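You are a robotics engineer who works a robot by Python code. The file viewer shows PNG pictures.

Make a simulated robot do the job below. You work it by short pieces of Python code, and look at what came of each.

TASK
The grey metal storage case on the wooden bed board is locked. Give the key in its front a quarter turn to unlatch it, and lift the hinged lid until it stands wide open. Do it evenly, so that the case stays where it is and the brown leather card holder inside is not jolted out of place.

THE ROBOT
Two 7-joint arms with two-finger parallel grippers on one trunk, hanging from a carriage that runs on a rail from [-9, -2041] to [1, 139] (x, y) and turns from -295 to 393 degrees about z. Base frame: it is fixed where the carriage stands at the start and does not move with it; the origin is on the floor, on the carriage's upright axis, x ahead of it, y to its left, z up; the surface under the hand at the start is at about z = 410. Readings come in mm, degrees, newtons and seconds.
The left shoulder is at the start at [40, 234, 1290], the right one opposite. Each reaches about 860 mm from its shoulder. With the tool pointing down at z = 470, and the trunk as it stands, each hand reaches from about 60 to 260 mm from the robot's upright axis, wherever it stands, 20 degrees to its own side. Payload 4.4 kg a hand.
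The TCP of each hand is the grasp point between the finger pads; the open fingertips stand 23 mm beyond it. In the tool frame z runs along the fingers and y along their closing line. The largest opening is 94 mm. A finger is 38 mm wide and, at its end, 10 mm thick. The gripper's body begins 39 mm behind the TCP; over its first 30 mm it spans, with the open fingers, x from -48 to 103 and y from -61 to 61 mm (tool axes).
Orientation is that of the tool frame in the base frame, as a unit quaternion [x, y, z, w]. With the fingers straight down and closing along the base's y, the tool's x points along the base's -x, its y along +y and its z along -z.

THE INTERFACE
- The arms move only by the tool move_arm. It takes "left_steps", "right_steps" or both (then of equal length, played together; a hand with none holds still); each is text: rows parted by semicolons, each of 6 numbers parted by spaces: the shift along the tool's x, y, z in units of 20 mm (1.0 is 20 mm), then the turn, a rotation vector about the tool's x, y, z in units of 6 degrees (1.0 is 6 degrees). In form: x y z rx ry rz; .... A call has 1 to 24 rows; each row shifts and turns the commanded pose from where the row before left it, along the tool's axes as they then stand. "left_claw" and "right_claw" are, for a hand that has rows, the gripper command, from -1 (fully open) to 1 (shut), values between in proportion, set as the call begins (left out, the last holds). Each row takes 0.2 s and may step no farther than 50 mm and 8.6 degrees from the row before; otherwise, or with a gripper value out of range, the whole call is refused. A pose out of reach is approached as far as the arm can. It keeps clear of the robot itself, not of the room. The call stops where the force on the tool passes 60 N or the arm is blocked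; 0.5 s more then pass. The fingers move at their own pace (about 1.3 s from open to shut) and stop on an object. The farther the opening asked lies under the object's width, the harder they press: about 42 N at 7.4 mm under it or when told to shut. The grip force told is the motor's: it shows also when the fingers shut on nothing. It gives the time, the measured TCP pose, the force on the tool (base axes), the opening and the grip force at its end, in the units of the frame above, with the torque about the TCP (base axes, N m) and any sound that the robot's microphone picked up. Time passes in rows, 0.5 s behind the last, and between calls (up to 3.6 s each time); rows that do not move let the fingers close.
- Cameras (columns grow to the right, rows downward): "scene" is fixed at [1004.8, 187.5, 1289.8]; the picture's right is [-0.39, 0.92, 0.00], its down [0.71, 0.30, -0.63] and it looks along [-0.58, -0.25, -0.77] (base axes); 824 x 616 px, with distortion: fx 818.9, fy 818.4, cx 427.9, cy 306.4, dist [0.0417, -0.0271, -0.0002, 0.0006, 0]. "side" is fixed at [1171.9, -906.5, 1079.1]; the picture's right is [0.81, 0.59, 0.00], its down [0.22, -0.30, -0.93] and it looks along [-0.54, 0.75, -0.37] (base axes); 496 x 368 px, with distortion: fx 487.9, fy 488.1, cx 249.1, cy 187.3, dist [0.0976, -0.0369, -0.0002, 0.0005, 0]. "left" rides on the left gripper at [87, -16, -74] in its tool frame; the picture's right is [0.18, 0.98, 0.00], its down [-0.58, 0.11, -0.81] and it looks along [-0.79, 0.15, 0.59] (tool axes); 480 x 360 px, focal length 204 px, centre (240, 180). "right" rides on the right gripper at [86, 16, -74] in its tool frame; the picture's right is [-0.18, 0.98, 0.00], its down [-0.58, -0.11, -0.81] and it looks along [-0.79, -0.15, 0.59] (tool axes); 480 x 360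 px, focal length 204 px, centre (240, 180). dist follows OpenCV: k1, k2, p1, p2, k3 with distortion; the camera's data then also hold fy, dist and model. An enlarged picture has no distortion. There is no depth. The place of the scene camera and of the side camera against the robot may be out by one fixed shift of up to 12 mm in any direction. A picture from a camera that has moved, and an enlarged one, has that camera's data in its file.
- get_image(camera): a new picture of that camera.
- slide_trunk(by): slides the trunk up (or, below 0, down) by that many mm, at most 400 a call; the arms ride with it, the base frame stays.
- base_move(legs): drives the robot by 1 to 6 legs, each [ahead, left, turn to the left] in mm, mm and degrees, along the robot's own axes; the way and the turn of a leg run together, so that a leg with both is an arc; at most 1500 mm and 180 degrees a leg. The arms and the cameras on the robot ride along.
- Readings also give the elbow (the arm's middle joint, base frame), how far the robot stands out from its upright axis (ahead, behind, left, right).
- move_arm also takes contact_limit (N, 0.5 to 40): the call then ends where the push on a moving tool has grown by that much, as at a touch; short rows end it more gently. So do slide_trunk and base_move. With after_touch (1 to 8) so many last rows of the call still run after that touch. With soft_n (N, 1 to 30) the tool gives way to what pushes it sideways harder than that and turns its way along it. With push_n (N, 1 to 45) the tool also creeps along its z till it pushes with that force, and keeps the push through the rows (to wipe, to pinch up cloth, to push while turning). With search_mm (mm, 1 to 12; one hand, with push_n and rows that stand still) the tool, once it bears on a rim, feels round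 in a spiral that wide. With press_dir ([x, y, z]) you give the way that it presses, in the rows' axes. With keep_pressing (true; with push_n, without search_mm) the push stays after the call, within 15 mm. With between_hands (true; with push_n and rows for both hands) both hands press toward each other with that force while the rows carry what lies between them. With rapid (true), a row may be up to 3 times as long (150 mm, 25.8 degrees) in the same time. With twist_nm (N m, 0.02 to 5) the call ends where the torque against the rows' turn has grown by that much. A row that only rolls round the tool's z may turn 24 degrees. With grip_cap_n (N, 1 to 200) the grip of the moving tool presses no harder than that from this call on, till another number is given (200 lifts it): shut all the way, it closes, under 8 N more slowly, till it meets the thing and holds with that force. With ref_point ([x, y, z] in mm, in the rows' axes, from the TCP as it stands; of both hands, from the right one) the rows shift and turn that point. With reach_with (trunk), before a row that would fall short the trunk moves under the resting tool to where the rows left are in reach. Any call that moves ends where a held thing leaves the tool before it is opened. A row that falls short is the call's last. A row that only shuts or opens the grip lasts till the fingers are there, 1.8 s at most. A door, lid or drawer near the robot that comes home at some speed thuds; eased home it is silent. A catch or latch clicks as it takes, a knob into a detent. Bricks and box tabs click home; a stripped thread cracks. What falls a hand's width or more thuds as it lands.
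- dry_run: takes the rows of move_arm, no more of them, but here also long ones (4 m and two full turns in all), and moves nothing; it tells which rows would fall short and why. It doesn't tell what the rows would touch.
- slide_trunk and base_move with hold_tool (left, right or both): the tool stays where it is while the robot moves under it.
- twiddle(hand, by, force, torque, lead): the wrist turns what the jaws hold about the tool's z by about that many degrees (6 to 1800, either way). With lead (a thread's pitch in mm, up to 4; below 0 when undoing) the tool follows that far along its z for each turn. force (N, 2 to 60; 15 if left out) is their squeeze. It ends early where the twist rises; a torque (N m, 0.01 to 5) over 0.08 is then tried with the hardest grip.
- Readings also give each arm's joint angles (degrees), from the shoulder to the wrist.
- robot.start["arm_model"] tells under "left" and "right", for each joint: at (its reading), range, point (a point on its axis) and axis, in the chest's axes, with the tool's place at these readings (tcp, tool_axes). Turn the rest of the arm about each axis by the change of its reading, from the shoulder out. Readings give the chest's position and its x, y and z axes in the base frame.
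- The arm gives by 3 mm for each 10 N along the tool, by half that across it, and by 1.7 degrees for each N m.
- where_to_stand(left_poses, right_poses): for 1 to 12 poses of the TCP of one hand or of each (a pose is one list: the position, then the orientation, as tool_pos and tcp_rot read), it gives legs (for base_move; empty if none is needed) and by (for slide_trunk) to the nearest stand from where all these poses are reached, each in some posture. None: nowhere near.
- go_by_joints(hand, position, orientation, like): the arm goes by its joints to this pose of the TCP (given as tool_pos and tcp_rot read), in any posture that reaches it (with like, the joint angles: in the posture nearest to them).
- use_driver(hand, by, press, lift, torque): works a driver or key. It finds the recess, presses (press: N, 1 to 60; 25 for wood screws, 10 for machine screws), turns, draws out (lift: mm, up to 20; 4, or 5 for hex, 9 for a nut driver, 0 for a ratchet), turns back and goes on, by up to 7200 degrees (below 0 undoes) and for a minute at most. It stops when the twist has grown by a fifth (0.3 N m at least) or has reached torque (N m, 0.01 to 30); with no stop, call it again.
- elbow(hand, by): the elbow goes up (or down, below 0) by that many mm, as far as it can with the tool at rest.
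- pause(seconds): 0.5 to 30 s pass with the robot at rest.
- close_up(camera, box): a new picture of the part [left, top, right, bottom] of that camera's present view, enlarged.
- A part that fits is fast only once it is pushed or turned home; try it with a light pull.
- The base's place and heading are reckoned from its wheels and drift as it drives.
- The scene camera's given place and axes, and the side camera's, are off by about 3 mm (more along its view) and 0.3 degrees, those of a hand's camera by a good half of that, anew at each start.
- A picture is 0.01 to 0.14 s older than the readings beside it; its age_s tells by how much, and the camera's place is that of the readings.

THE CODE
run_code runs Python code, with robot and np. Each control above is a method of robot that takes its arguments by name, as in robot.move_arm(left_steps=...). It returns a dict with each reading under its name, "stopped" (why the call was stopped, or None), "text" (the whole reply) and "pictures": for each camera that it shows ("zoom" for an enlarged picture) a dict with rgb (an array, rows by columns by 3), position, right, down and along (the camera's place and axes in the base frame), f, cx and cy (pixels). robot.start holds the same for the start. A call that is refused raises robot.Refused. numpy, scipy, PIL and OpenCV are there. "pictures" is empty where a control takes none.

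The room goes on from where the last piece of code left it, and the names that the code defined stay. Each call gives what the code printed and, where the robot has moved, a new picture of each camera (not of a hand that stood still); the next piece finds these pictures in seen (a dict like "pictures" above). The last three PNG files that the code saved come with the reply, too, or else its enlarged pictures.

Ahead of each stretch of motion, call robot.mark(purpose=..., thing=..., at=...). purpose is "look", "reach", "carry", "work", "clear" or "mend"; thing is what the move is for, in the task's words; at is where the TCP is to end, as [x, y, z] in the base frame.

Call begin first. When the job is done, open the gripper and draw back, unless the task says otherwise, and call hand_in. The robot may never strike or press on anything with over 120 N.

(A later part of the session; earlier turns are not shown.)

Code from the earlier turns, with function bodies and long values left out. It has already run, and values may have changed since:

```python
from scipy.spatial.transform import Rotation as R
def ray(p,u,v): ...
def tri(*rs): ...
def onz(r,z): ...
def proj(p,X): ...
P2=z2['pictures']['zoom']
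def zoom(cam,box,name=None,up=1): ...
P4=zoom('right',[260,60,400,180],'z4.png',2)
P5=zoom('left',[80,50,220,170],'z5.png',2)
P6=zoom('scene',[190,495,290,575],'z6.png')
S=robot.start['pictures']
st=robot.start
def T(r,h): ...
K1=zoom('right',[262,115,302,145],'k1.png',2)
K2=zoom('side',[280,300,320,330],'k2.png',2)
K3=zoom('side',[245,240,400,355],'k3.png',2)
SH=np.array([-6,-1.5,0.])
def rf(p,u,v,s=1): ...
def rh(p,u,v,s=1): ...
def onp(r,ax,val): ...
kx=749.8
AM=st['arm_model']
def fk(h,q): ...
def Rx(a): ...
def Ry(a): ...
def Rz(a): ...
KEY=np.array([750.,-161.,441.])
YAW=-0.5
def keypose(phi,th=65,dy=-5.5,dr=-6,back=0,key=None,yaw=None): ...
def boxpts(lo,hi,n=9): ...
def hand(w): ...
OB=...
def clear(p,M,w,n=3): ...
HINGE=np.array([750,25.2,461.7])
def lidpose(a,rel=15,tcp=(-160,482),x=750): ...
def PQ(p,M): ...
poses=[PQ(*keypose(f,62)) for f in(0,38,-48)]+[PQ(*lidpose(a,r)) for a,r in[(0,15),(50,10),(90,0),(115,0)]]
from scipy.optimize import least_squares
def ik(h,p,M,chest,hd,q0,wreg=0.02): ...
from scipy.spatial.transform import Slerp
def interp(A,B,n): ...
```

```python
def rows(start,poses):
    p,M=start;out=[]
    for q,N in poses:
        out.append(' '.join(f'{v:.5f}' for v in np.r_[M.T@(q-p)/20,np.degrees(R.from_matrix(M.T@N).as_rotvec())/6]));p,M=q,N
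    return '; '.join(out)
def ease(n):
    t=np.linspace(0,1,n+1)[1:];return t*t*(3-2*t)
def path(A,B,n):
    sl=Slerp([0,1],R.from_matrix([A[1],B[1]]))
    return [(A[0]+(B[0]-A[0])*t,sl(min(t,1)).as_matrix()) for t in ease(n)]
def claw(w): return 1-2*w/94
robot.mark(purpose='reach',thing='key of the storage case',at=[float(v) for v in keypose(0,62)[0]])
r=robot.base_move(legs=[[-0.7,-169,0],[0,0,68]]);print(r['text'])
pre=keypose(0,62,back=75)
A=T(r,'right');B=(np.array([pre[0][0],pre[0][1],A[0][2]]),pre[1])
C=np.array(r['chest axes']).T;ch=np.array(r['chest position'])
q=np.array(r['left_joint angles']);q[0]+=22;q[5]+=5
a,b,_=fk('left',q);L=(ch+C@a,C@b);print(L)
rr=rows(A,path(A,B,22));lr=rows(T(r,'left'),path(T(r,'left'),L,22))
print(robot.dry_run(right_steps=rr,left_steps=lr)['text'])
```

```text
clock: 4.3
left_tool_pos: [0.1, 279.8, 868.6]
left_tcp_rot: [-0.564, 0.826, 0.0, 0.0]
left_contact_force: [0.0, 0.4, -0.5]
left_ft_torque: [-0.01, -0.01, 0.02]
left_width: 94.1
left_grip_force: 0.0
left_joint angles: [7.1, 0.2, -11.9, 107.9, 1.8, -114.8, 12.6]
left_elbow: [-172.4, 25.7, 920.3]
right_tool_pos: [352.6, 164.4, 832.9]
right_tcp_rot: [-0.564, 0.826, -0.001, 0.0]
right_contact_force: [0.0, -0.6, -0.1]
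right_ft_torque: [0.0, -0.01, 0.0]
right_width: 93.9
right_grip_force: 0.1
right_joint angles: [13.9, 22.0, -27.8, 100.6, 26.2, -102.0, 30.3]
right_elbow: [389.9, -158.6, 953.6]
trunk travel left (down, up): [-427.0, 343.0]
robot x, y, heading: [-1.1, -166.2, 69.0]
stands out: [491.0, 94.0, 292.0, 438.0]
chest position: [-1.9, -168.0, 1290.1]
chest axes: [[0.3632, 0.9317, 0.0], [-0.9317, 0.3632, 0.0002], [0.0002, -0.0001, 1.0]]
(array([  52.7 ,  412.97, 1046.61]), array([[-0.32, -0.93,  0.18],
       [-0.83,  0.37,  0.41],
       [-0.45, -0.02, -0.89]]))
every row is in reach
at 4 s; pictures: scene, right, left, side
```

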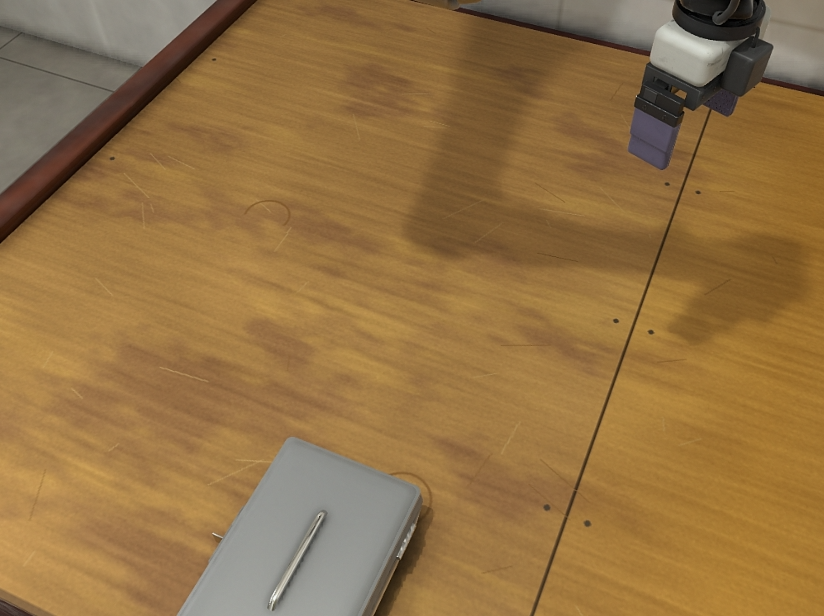

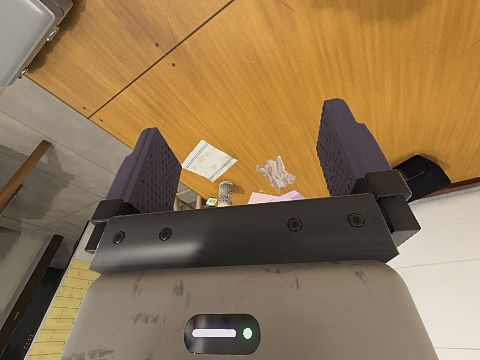

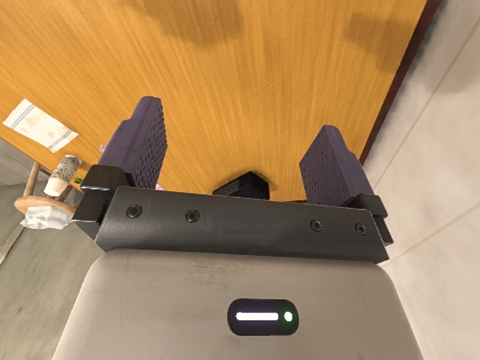

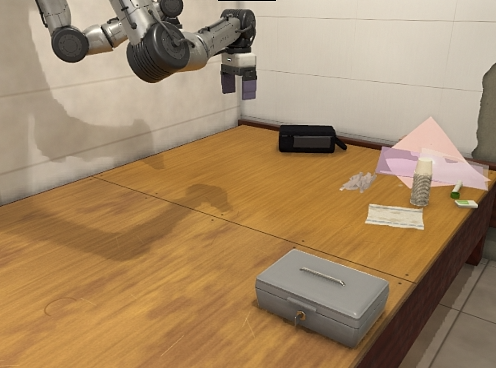

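```python
r=robot.move_arm(right_steps=rr,left_steps=lr,right_claw=claw(30));print(r['text'])
if not r['stopped']:
    r=robot.slide_trunk(by=-300);print(r['text'])
```

```text
clock: 9.7
left_tool_pos: [51.4, 414.5, 1046.8]
left_tcp_rot: [-0.549, 0.804, 0.124, 0.195]
left_contact_force: [0.8, -0.1, -0.3]
left_ft_torque: [0.02, 0.02, 0.05]
left_width: 94.1
left_grip_force: 0.0
left_joint angles: [28.9, -0.5, -10.8, 107.9, 0.9, -110.1, 11.2]
left_elbow: [-120.5, 144.2, 975.8]
right_tool_pos: [749.7, -213.8, 831.9]
right_tcp_rot: [-0.683, 0.689, 0.168, 0.173]
right_contact_force: [-0.6, -0.5, -0.2]
right_ft_torque: [0.04, -0.04, 0.01]
right_width: 29.9
right_grip_force: 0.0
right_joint angles: [-37.7, 54.0, 28.6, 70.3, 95.4, -55.0, -70.0]
right_elbow: [485.7, -430.1, 1107.6]
left joints allow a turn about the tool's z of: [240.0, -50.0]
right joints allow a turn about the tool's z of: [270.0, -100.0]
trunk travel left (down, up): [-427.0, 343.0]
robot x, y, heading: [-1.1, -166.2, 68.9]
stands out: [588.0, 138.0, 292.0, 802.0]
chest position: [-1.7, -168.1, 1290.1]
chest axes: [[0.3643, 0.9313, 0.0], [-0.9313, 0.3643, 0.0], [0.0, 0.0, 1.0]]
clock: 14.0
left_tool_pos: [51.9, 414.1, 746.5]
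left_tcp_rot: [-0.549, 0.803, 0.124, 0.195]
left_contact_force: [0.1, 0.1, -0.2]
left_ft_torque: [-0.02, 0.0, -0.02]
left_width: 94.1
left_grip_force: 0.1
left_joint angles: [29.0, -0.5, -10.9, 107.8, 1.0, -110.1, 11.3]
left_elbow: [-119.4, 145.8, 676.7]
right_tool_pos: [751.4, -212.1, 531.5]
right_tcp_rot: [-0.683, 0.689, 0.168, 0.173]
right_contact_force: [0.2, -0.7, -0.6]
right_ft_torque: [0.0, 0.03, -0.01]
right_width: 29.9
right_grip_force: 0.0
right_joint angles: [-37.7, 54.2, 28.3, 70.1, 95.7, -54.8, -70.1]
right_elbow: [487.4, -427.1, 806.4]
trunk travel left (down, up): [-127.0, 643.0]
robot x, y, heading: [-1.1, -166.2, 68.9]
stands out: [589.0, 138.0, 292.0, 802.0]
chest position: [-0.9, -167.0, 990.3]
chest axes: [[0.3643, 0.9313, 0.0], [-0.9313, 0.3643, 0.0], [0.0, 0.0, 1.0]]
at 14 s; pictures: scene, right, left, side
```

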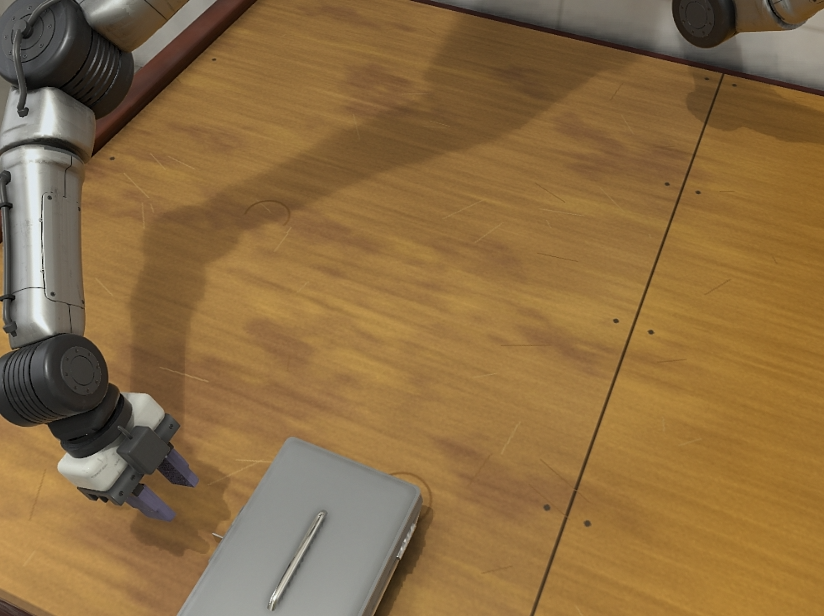

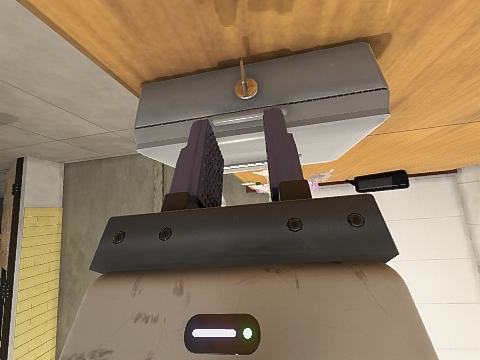

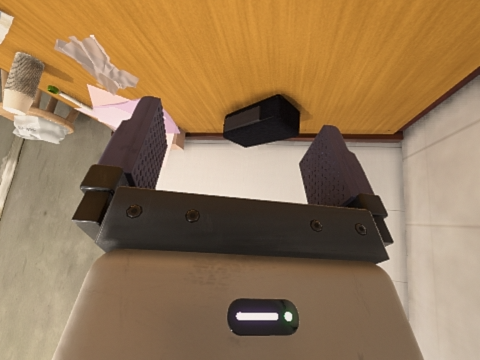

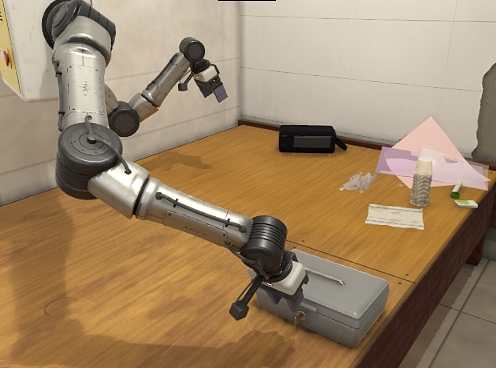

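```python
r=robot.slide_trunk(by=-126,hold_tool='right');print(r['text'])
H1=zoom('right',[180,45,300,135],'h1.png',2)
H2=zoom('scene',[110,450,270,570],'h2.png')
H3=zoom('side',[255,270,335,330],'h3.png',2)
for X in [(750,-170.5,452),(750,-170.5,430),(750,-145.5,441),(715,-150,469),(785,-150,469)]: print(X,2*proj(H1,X))
p,M=T(r,'right')
for x in(-19,19):
    for y in(-15,15):
        X=p+M@[x,y,23];print(x,y,2*proj(H1,X),proj(H2,X-SH),2*proj(H3,X-SH))
```

```text
clock: 16.4
left_tool_pos: [50.6, 412.8, 620.8]
left_tcp_rot: [-0.549, 0.803, 0.124, 0.195]
left_contact_force: [-0.8, -0.4, 0.4]
left_ft_torque: [-0.01, 0.0, 0.03]
left_width: 94.1
left_grip_force: 0.1
left_joint angles: [29.0, -0.6, -10.8, 108.0, 0.9, -110.2, 11.2]
left_elbow: [-119.2, 145.4, 549.1]
right_tool_pos: [750.9, -212.6, 531.9]
right_tcp_rot: [-0.683, 0.689, 0.169, 0.172]
right_contact_force: [0.3, -0.5, 0.0]
right_ft_torque: [0.01, -0.03, 0.0]
right_width: 29.9
right_grip_force: 0.1
right_joint angles: [-55.7, 56.4, 51.0, 86.3, 95.8, -63.2, -57.8]
right_elbow: [484.1, -466.6, 742.1]
trunk travel left (down, up): [-1.0, 769.0]
robot x, y, heading: [-1.1, -166.2, 68.9]
stands out: [588.0, 172.0, 292.0, 802.0]
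chest position: [-1.5, -168.0, 864.2]
chest axes: [[0.3643, 0.9313, -0.0001], [-0.9313, 0.3643, 0.0], [0.0, 0.0001, 1.0]]
(750, -170.5, 452) [501.23 276.94]
(750, -170.5, 430) [483.2   86.19]
(750, -145.5, 441) [527.06 322.01]
(715, -150, 469) [856.62 472.44]
(785, -150, 469) [247.9  572.69]
-19 -15 [362.9  907.19] [348.45 331.5 ] [550.65 306.59]
-19 15 [699.28 863.93] [434.94 203.35] [391.53 243.77]
19 -15 [233.16 551.13] [229.22 307.83] [435.79 502.2 ]
19 15 [655.23 481.77] [315.89 183.47] [275.59 434.84]
at 16 s; pictures: scene, left, side, h1.png, h2.png, h3.png
```

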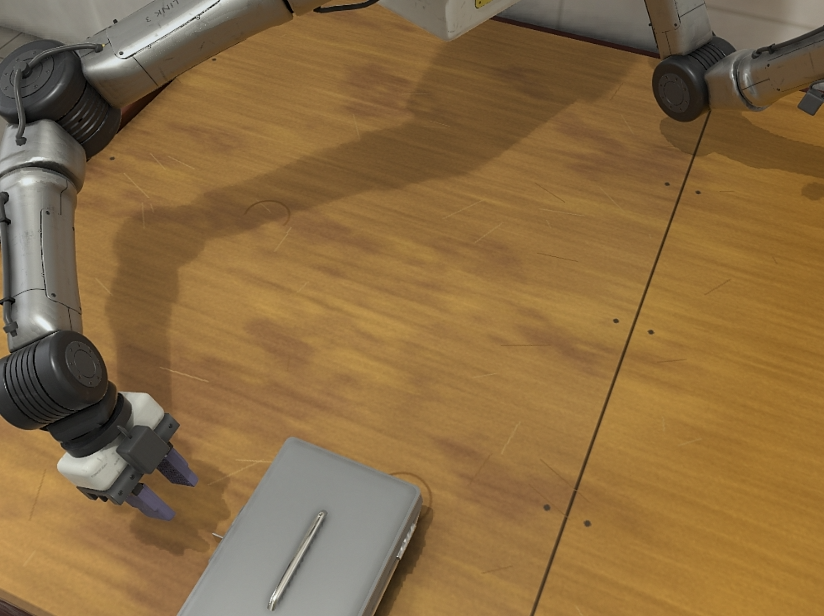

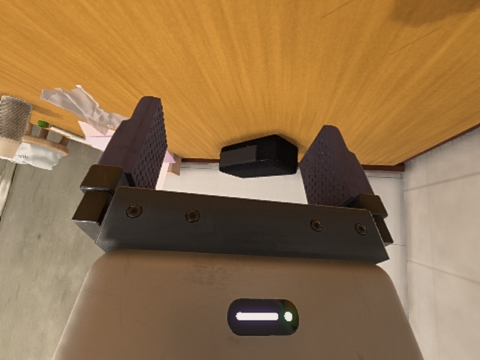

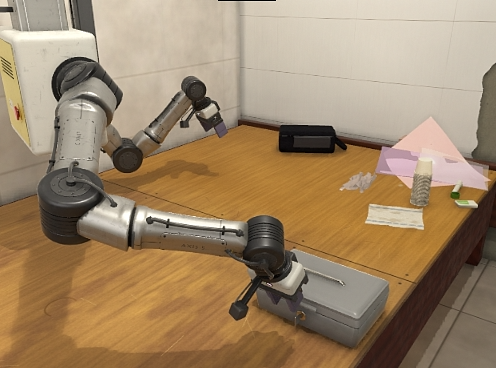

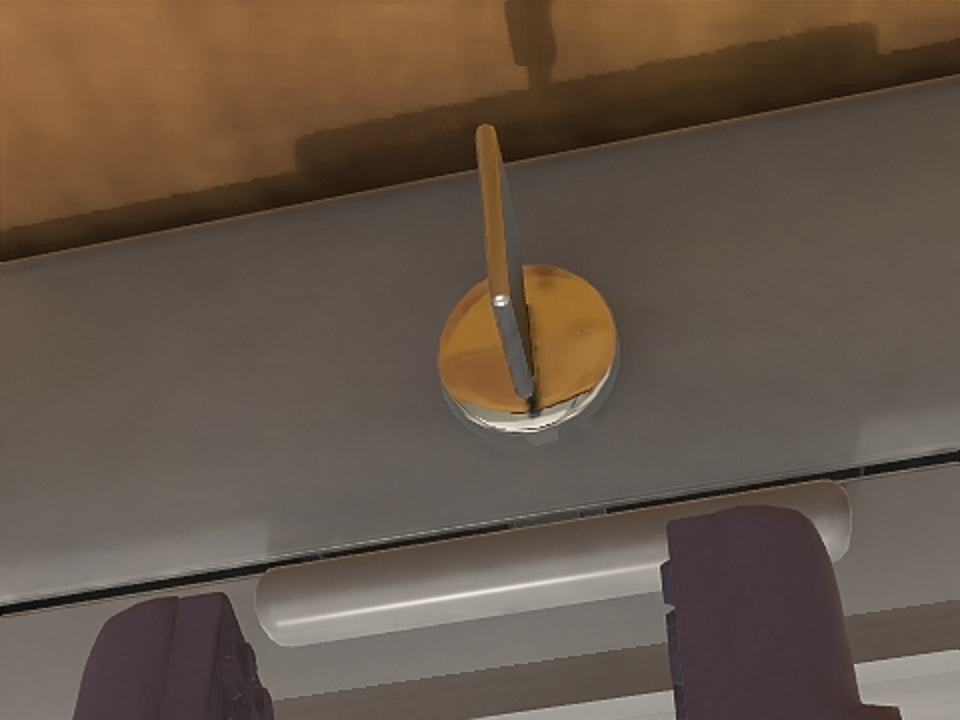

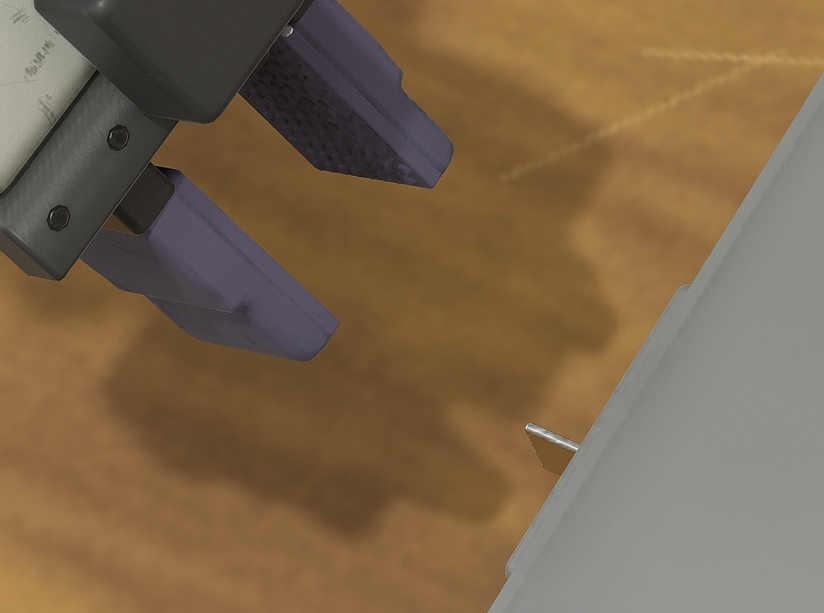

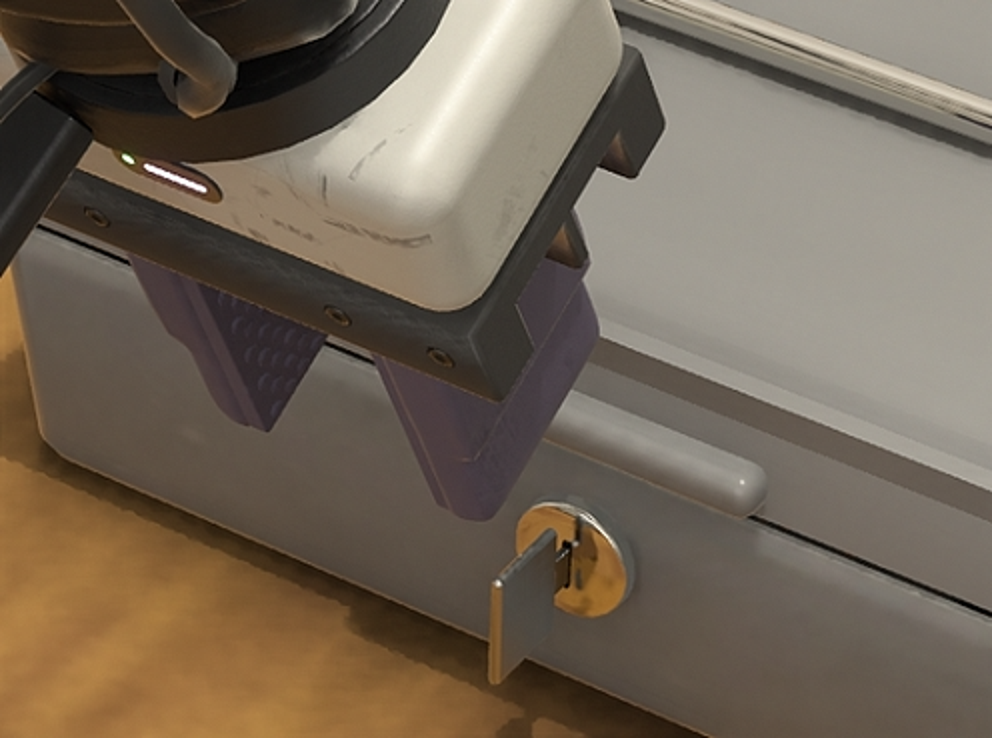

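```python
p,M=T(r,'right')
# unknown: key outer-edge centre (3), bow height, bow length, lock face offset, pad half gap, camera offsets
def res(v):
    k=v[:3];hb,lb,lf,hg=v[3:7];c1,c2,c3=v[7:10],v[10:13],v[13:16];rot=v[16:19];tx,tz=v[19:21]
    def pj(P,X,c,s,rv=None):
        X=np.array(X)-c
        if rv is not None: X=P['position']+R.from_rotvec(np.radians(rv)).apply(X-P['position'])
        return proj(P,X)*s
    h=lambda X:pj(H1,X,c1,2,rot); sc=lambda X:pj(H2,X,SH+c2,1); sd=lambda X:pj(H3,X,SH+c3,2)
    F=lambda a,b:p+M@[a*tx,b*hg,tz]
    top=k+[0,0,hb/2];bot=k-[0,0,hb/2];it=top+[0,lb,0];lc=k+[0,lf,0]
    e=[(h(top)-(501,301))/4,(h(bot)-(485,123))/4,(h(it)-(526,400))/4,(h(lc)-(528,340))/4,(h(F(1,-1))-(223,591))/4,(h(F(1,1))-(667,519))/4,
       (sc(top)-(526,425))/2,(sc(bot)-(543,467))/2,(sc(F(-1,-1))-(340,323))/2,(sc(F(-1,1))-(433,189))/2,(sc(F(1,1))-(315,168))/2,
       (sd(top)-(497,581))/2.5,(sd(bot)-(494,686))/2.5,(sd(it)-(553,528))/2.5,(sd(lc)-(571,561))/2.5,(sd(F(1,1))-(268,433))/2.5,(sd(F(1,-1))-(440,506))/2.5,
       c1/1.7,rot/0.2,c2/3,c3/3,[(tx-19)/0.7,(tz-23)/0.7]]
    return np.concatenate(e)
s=least_squares(res,np.r_[750,-170.5,441,22,19,25,15,np.zeros(12),19,23])
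print(s.x,s.cost);print(np.sqrt(np.diag(np.linalg.inv(s.jac.T@s.jac))))
v=s.x;CAMOFF=M.T@v[7:10];CAMROT=M.T@v[16:19]
def rc(P,u,w,s_,M):
    o,d=ray(P,u/s_,w/s_);return o+M@CAMOFF,R.from_rotvec(-np.radians(M@CAMROT)).apply(d)
print('seam',[onz(rc(H1,*uv,2,M),461.5+v[2]-441) for uv in[(5,609),(955,457)]])
print('bottom',[onz(rc(H1,*uv,2,M),412) for uv in[(5,262),(955,75)]])
H4=zoom('right',[120,10,400,220],'h4.png',2)
```

```text
[ 750.29 -170.13  441.31   20.97   18.42   24.37   15.96   -0.53   -1.19   -1.87    1.41    1.69   -0.7    -0.25    0.69   -0.11    0.01    0.07
    0.08   18.89   22.72] 4.534227602924558
[0.25 0.46 0.79 0.44 0.63 0.58 0.16 0.46 1.15 0.78 0.82 1.33 2.5  1.23 2.06 1.74 0.17 0.18 0.18 0.32 0.65]
seam [array([ 819.65, -141.83,  461.81]), array([ 702.52, -140.81,  461.81])]
bottom [array([ 818.77, -139.41,  412.  ]), array([ 696.15, -138.72,  412.  ])]
at 16 s; pictures: h4.png
```

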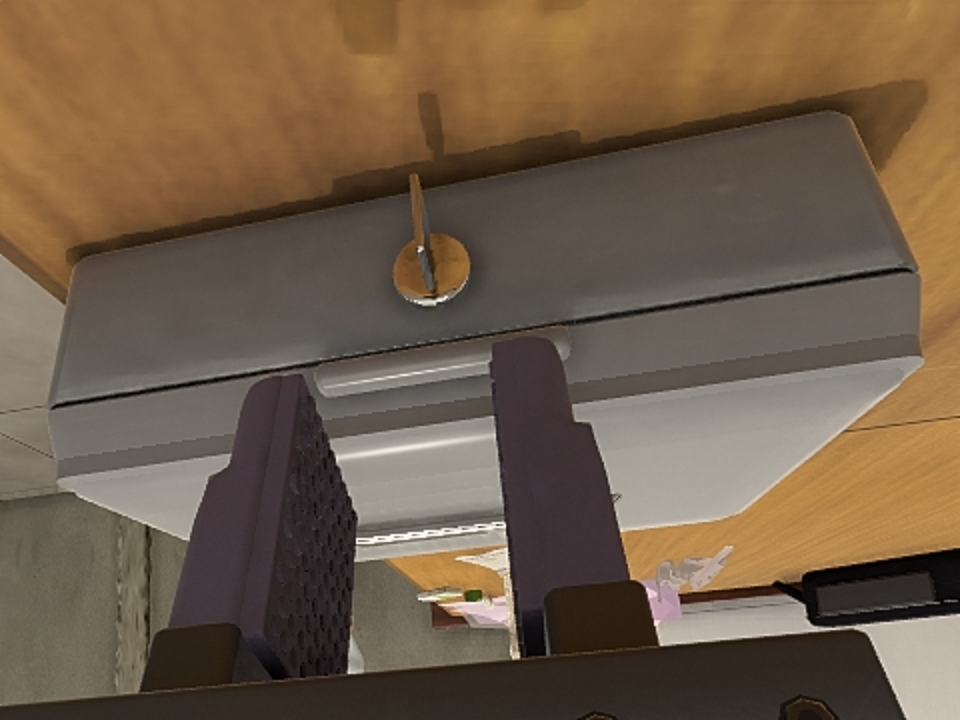

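```python
KEY=np.array([750.3,-160.9,441.3])
kp=lambda f,back=0:keypose(f,60,dy=-7,dr=-6,back=back)
for f,w in[(0,32),(38,3),(38,28),(-45,28),(-52,3)]: print(f,w,clear(*kp(f),w))
A=T(r,'right');ap=path(A,kp(0),10)
print(min(clear(*x,32)[0] for x in ap))
print(robot.dry_run(right_steps=rows(A,[kp(f) for f in(0,10,20,30,35,38,41,44,30,15,0,-15,-30,-45,-52,-30,0,8)]))['text'])
robot.mark(purpose='reach',thing='key of the storage case',at=[float(v) for v in kp(0)[0]])
r=robot.move_arm(right_steps=rows(A,ap));print(r['text']);print(kp(0)[0])
H1=zoom('right',[170,80,310,185],'h1.png',2)
H2=zoom('scene',[150,480,270,570],'h2.png')
H3=zoom('side',[260,285,332,339],'h3.png',2)
```

```text
0 32 [(6.7, 'tip1', 'lock'), (7.3, 'tip-1', 'lock'), (8.7, 'tip1', 'case')]
38 3 [(5.7, 'tip1', 'lock'), (5.8, 'tip-1', 'lock'), (8.0, 'tip1', 'lip')]
38 28 [(3.4, 'tip1', 'lip'), (4.3, 'tip-1', 'board'), (5.7, 'tip1', 'lock')]
-45 28 [(2.6, 'tip-1', 'lip'), (3.4, 'tip1', 'board'), (5.6, 'tip1', 'lock')]
-52 3 [(5.7, 'tip-1', 'lock'), (5.7, 'tip1', 'lock'), (8.2, 'tip-1', 'lip')]
(6.7, 'tip1', 'lock')
every row is in reach
clock: 18.7
left_tool_pos: [50.7, 413.1, 620.5]
left_tcp_rot: [-0.549, 0.803, 0.124, 0.195]
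left_contact_force: [0.2, -0.8, 0.2]
left_ft_torque: [0.01, -0.02, 0.01]
left_width: 94.1
left_grip_force: 0.0
left_joint angles: [29.0, -0.6, -10.8, 107.9, 0.9, -110.2, 11.2]
left_elbow: [-119.2, 145.4, 549.1]
right_tool_pos: [750.0, -180.4, 456.4]
right_tcp_rot: [-0.679, 0.687, 0.184, 0.181]
right_contact_force: [0.3, 0.1, -0.1]
right_ft_torque: [0.01, -0.03, 0.0]
right_width: 29.9
right_grip_force: 0.0
right_joint angles: [-39.0, 54.7, 34.5, 77.9, 92.6, -58.9, -62.1]
right_elbow: [484.6, -432.2, 692.0]
right joints allow a turn about the tool's z of: [240.0, -110.0]
trunk travel left (down, up): [-1.0, 769.0]
robot x, y, heading: [-1.1, -166.2, 68.9]
stands out: [589.0, 137.0, 292.0, 793.0]
chest position: [-1.5, -167.8, 864.0]
chest axes: [[0.3643, 0.9313, 0.0001], [-0.9313, 0.3643, 0.0], [0.0, -0.0001, 1.0]]
[ 750.14 -179.4   455.22]
at 19 s; pictures: scene, right, side, h1.png, h2.png, h3.png
```

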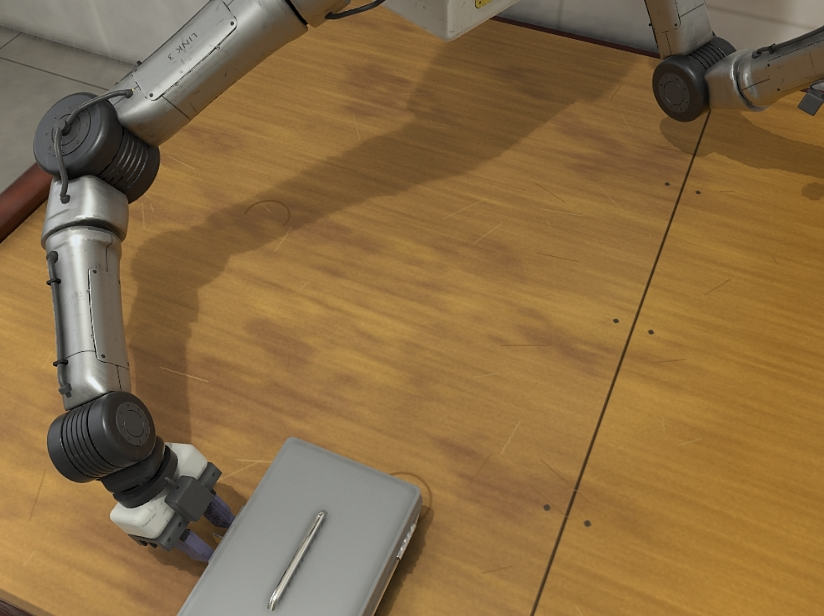

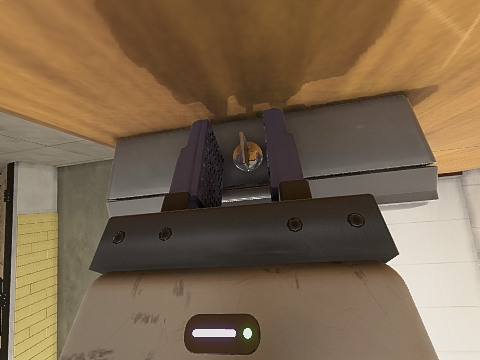

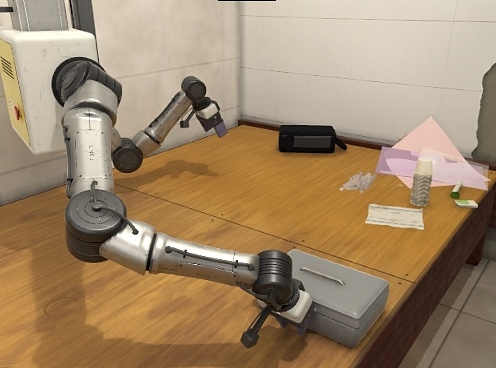

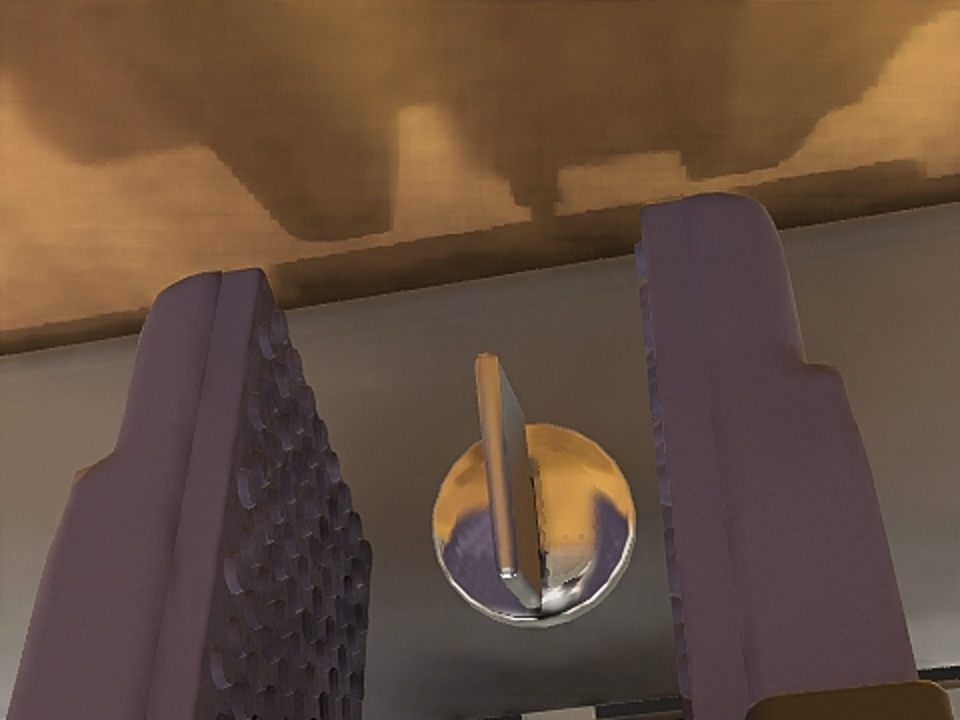

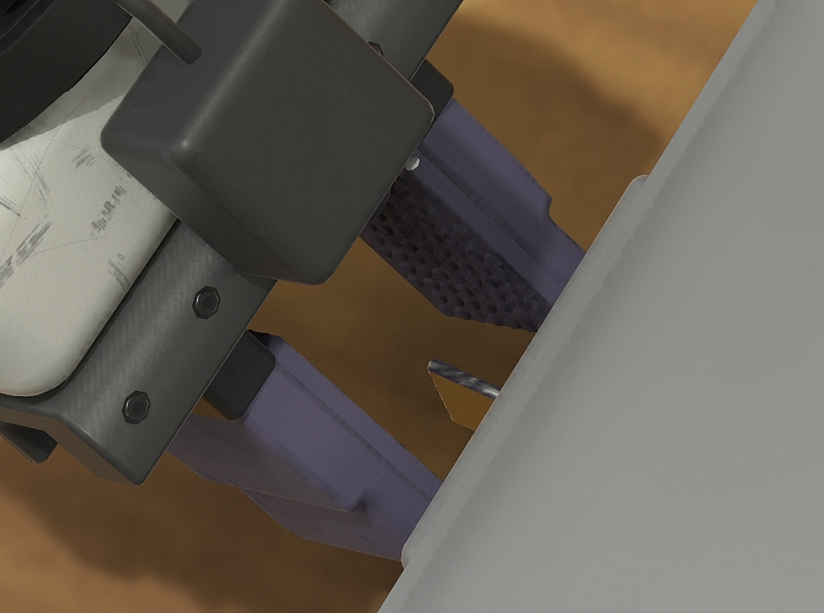

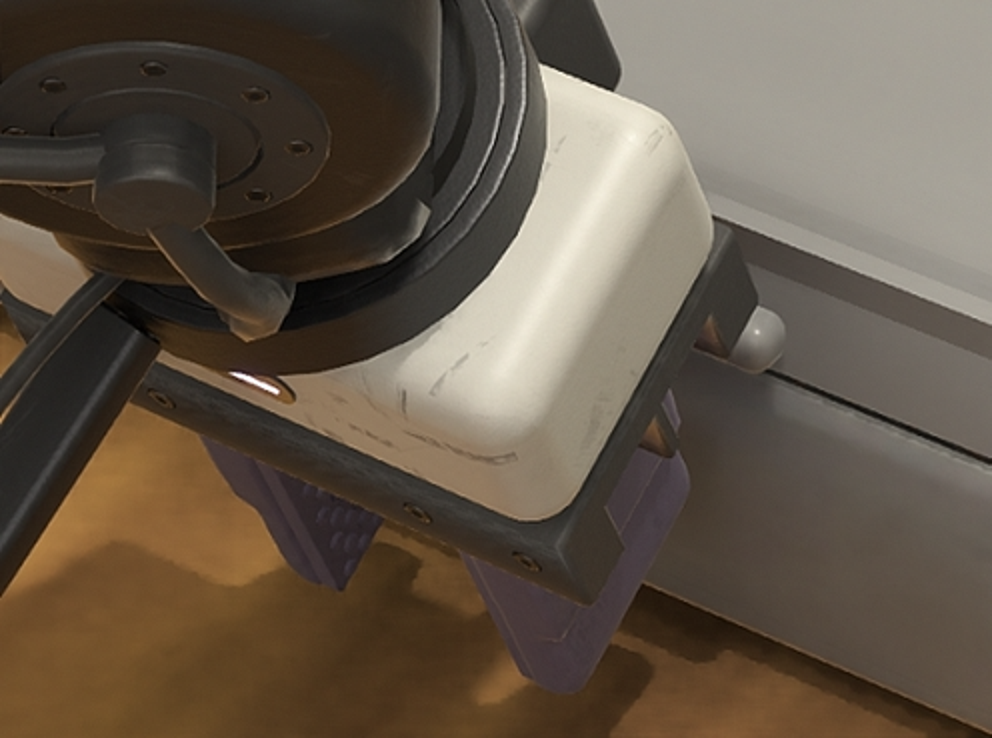

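```python
p,M=T(r,'right')
print(onp(rc(H1,487,354,2,M),1,-170.1),onp(rc(H1,510,579,2,M),1,-170.1),onp(rc(H1,534,523,2,M),1,-145.7))
print([M.T@(onp(rc(H1,*uv,2,M),1,(p+M@[18.9,0,22.7])[1])-p) for uv in[(261,268),(641,207)]])
print(np.degrees(R.from_matrix(kp(0)[1]@M.T).as_rotvec()))
print(H1['position'],M.T@(H1['position']-p))
```

```text
[ 749.1  -170.1   431.45] [ 749.06 -170.1   452.51] [ 749.07 -145.7   442.01]
[array([ 18.98, -15.46,  23.14]), array([19.24, 16.14, 22.97])]
[ 0.08 -0.4   0.06]
[ 733.4 -291.9  478.3] [ 85.91  15.66 -74.58]
at 19 s; pictures: none, as the robot has not moved
```

```python
KEY=np.array([749.6,-160.9,441.7])
def brief(r):
    p,M=T(r,'right')
    phi=np.degrees(R.from_matrix(M@kp(0)[1].T).as_rotvec())
    print('stop',r['stopped'],'| t',r['clock'],'p',p,'rot',phi,'F',r['right_contact_force'],'T',r['right_ft_torque'],'w',r['right_width'],'g',r['right_grip_force'],'q',r['right_joint angles'])
    for l in r['text'].split('\n'):
        if not l.startswith(('left','right_','clock','trunk','robot x','stands','chest')): print('   ',l)
robot.mark(purpose='work',thing='key of the storage case',at=[float(v) for v in kp(42)[0]])
r=robot.move_arm(right_steps=rows(T(r,'right'),[kp(0)])+'; 0 0 0 0 0 0'*4,right_claw=1,grip_cap_n=22);brief(r)
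if r['right_width']<6 and r['right_grip_force']>8 and not r['stopped']:
    fs=[0.7,1.6,2.6,3.7,5,6.5,8.3,10.5,13,16,19.5,23,26.5,30,33.5,36.5,39,41,42]
    r=robot.move_arm(right_steps=rows(kp(0),[kp(f) for f in fs]),twist_nm=0.25);brief(r)
H1=zoom('right',[170,80,310,185],'h1.png',2)
```

```text
stop None | t 20.2 p [ 748.3 -178.8  456. ] rot [ 0.15 -0.19 -0.05] F [0.7, 0.1, 0.0] T [-0.13, 0.02, 0.09] w 2.1 g 18.5 q [-39.1, 54.4, 34.5, 78.3, 92.2, -58.4, -62.1]
    right joints allow a turn about the tool's z of: [240.0, -110.0]
stop stopped in row 3 (right hand): the torque grew by the amount asked; the commanded pose is now the measured one | t 21.2 p [ 748.4 -178.8  456. ] rot [0.08 0.28 0.41] F [0.1, -0.9, 1.0] T [0.01, -0.05, 0.01] w 1.8 g 21.5 q [-38.8, 54.6, 34.4, 77.9, 92.7, -59.0, -62.6]
    right joints allow a turn about the tool's z of: [250.0, -110.0]
    stopped in row 3 (right hand): the torque grew by the amount asked; the commanded pose is now the measured one
at 21 s; pictures: scene, right, side, h1.png
```

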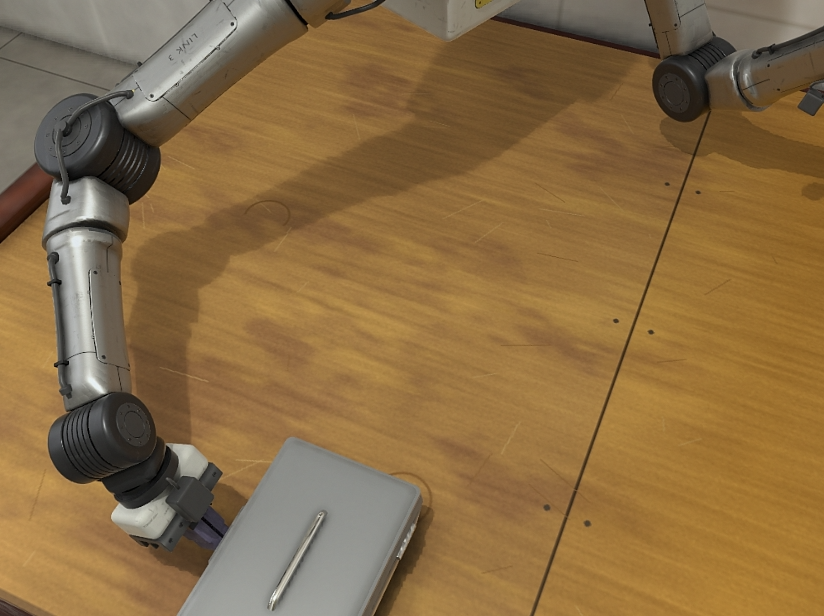

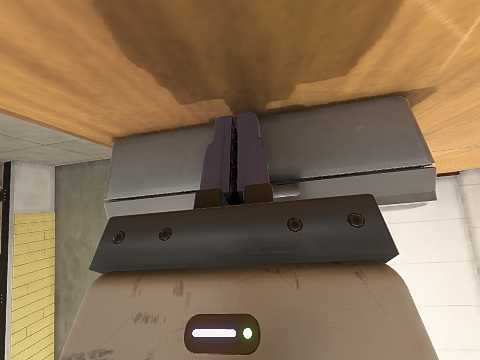

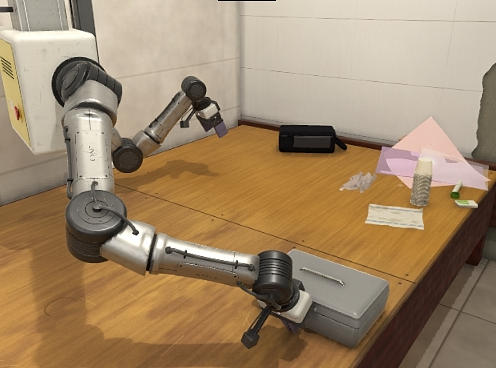

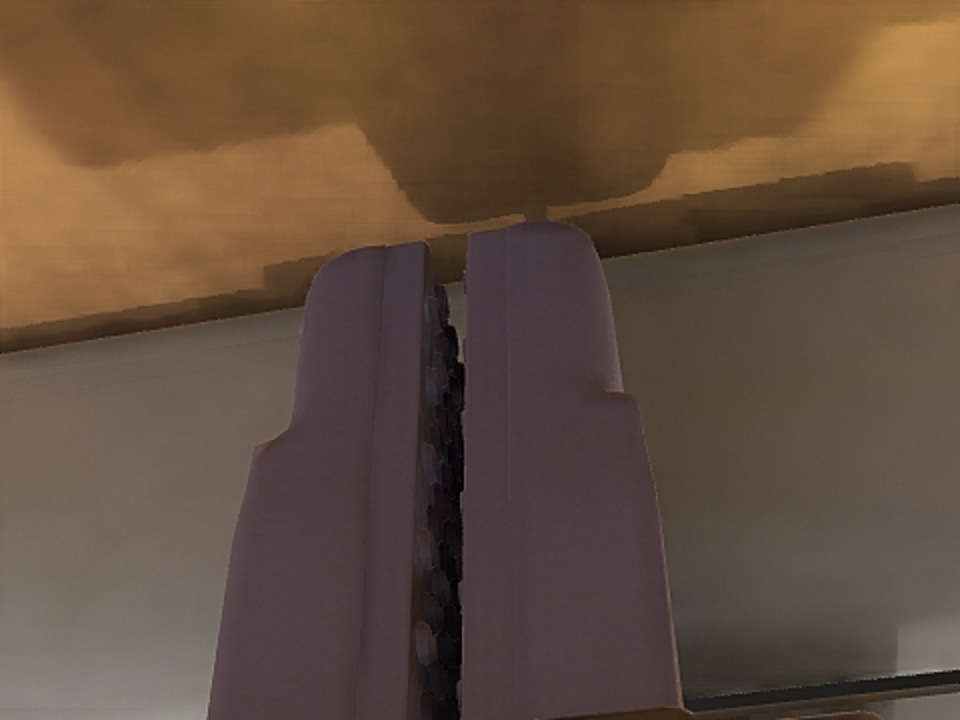

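```python
KEY=np.array([748.7,-160.7,441.8])
robot.mark(purpose='work',thing='key of the storage case',at=[float(v) for v in kp(-48)[0]])
fs=[0.7,1.8,3,4.5,6.3,8.5,11,14,17.5,21,25,29,33,37,40.5,43.5,45.8,47.3,48]
r=robot.move_arm(right_steps=rows(T(r,'right'),[kp(-f) for f in fs]),twist_nm=0.25);brief(r)
H1=zoom('right',[170,80,310,185],'h1.png',2)
H3=zoom('side',[260,285,332,339],'h3.png',2)
```

```text
stop None | t 26.0 p [ 739.8 -177.2  451.6] rot [ -0.26 -47.88  -0.01] F [1.3, 1.5, -0.3] T [-0.14, 0.02, 0.03] w 1.9 g 21.8 q [-39.3, 34.8, 37.6, 96.2, 39.3, -26.5, -54.7]
    right joints allow a turn about the tool's z of: [360.0, -230.0]
at 26 s; pictures: scene, right, side, h1.png, h3.png
```

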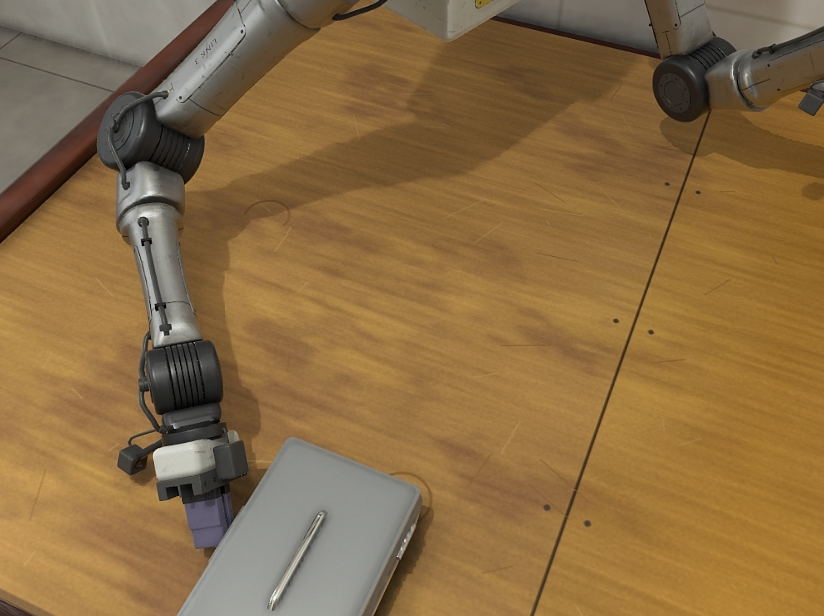

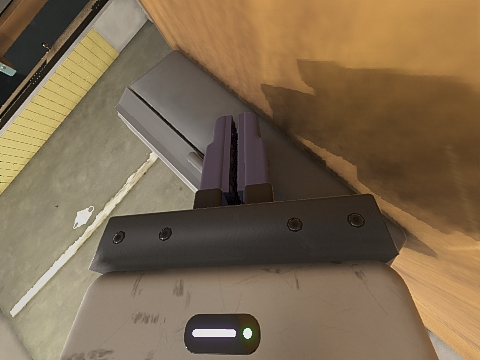

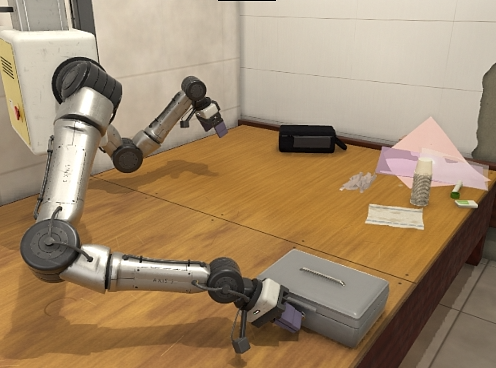

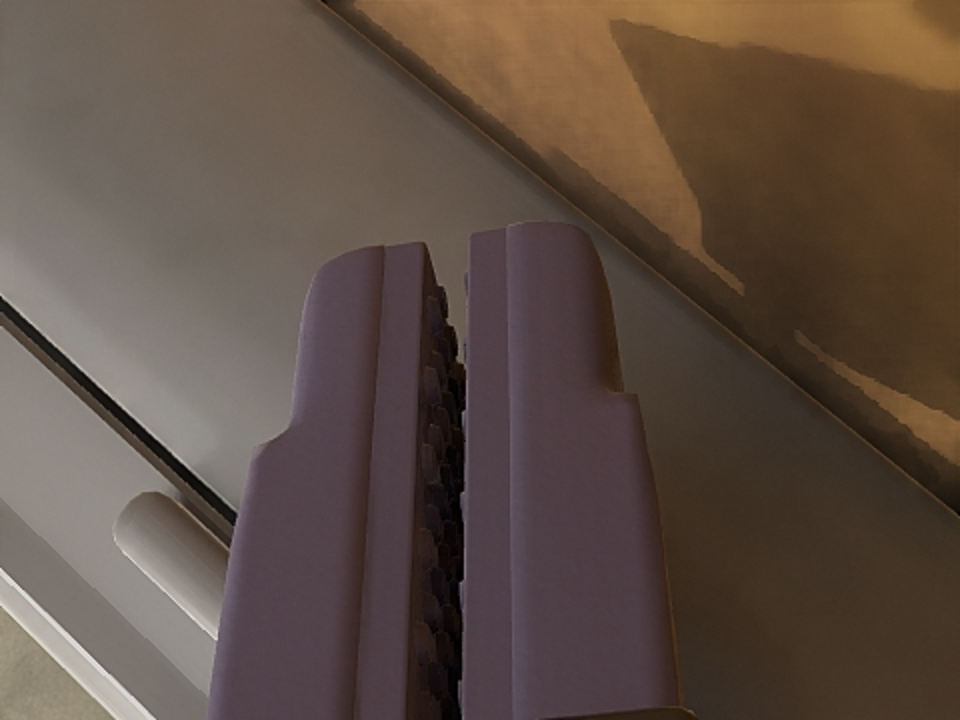

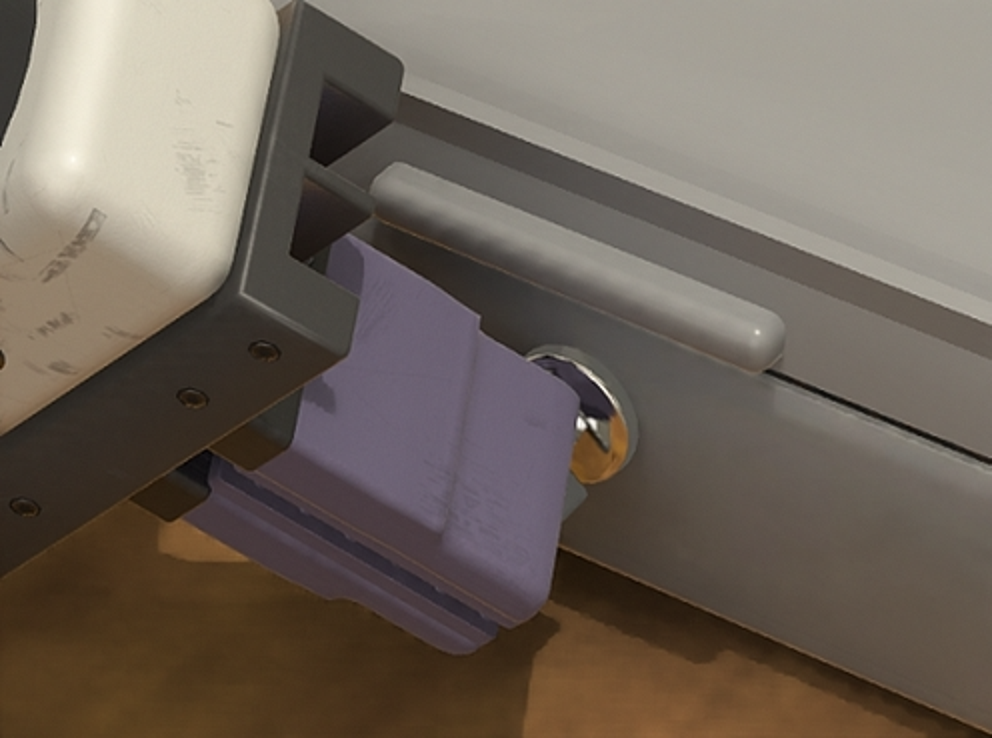

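```python
A=kp(-48);print(A[0])
KEY=np.array([749.0,-160.7,441.8])
robot.mark(purpose='reach',thing='key of the storage case',at=[float(v) for v in kp(37)[0]])
r=robot.move_arm(right_steps=rows(A,[A,A]+[kp(-48+85*t) for t in ease(20)]),right_claw=claw(29));brief(r);print(kp(37)[0])
H1=zoom('right',[170,80,310,185],'h1.png',2)
H2=zoom('scene',[150,480,270,570],'h2.png')
```

```text
[ 738.2  -179.11  451.11]
stop None | t 31.3 p [ 758.4 -180.1  453.5] rot [ 0.74 36.93 -0.38] F [-0.2, -0.6, -0.4] T [-0.02, 0.03, -0.01] w 28.6 g 0.1 q [-6.8, 61.3, 10.3, 39.9, 109.3, -94.2, -67.0]
    right joints allow a turn about the tool's z of: [240.0, -100.0]
[ 757.21 -179.27  452.92]
at 31 s; pictures: scene, right, side, h1.png, h2.png
```

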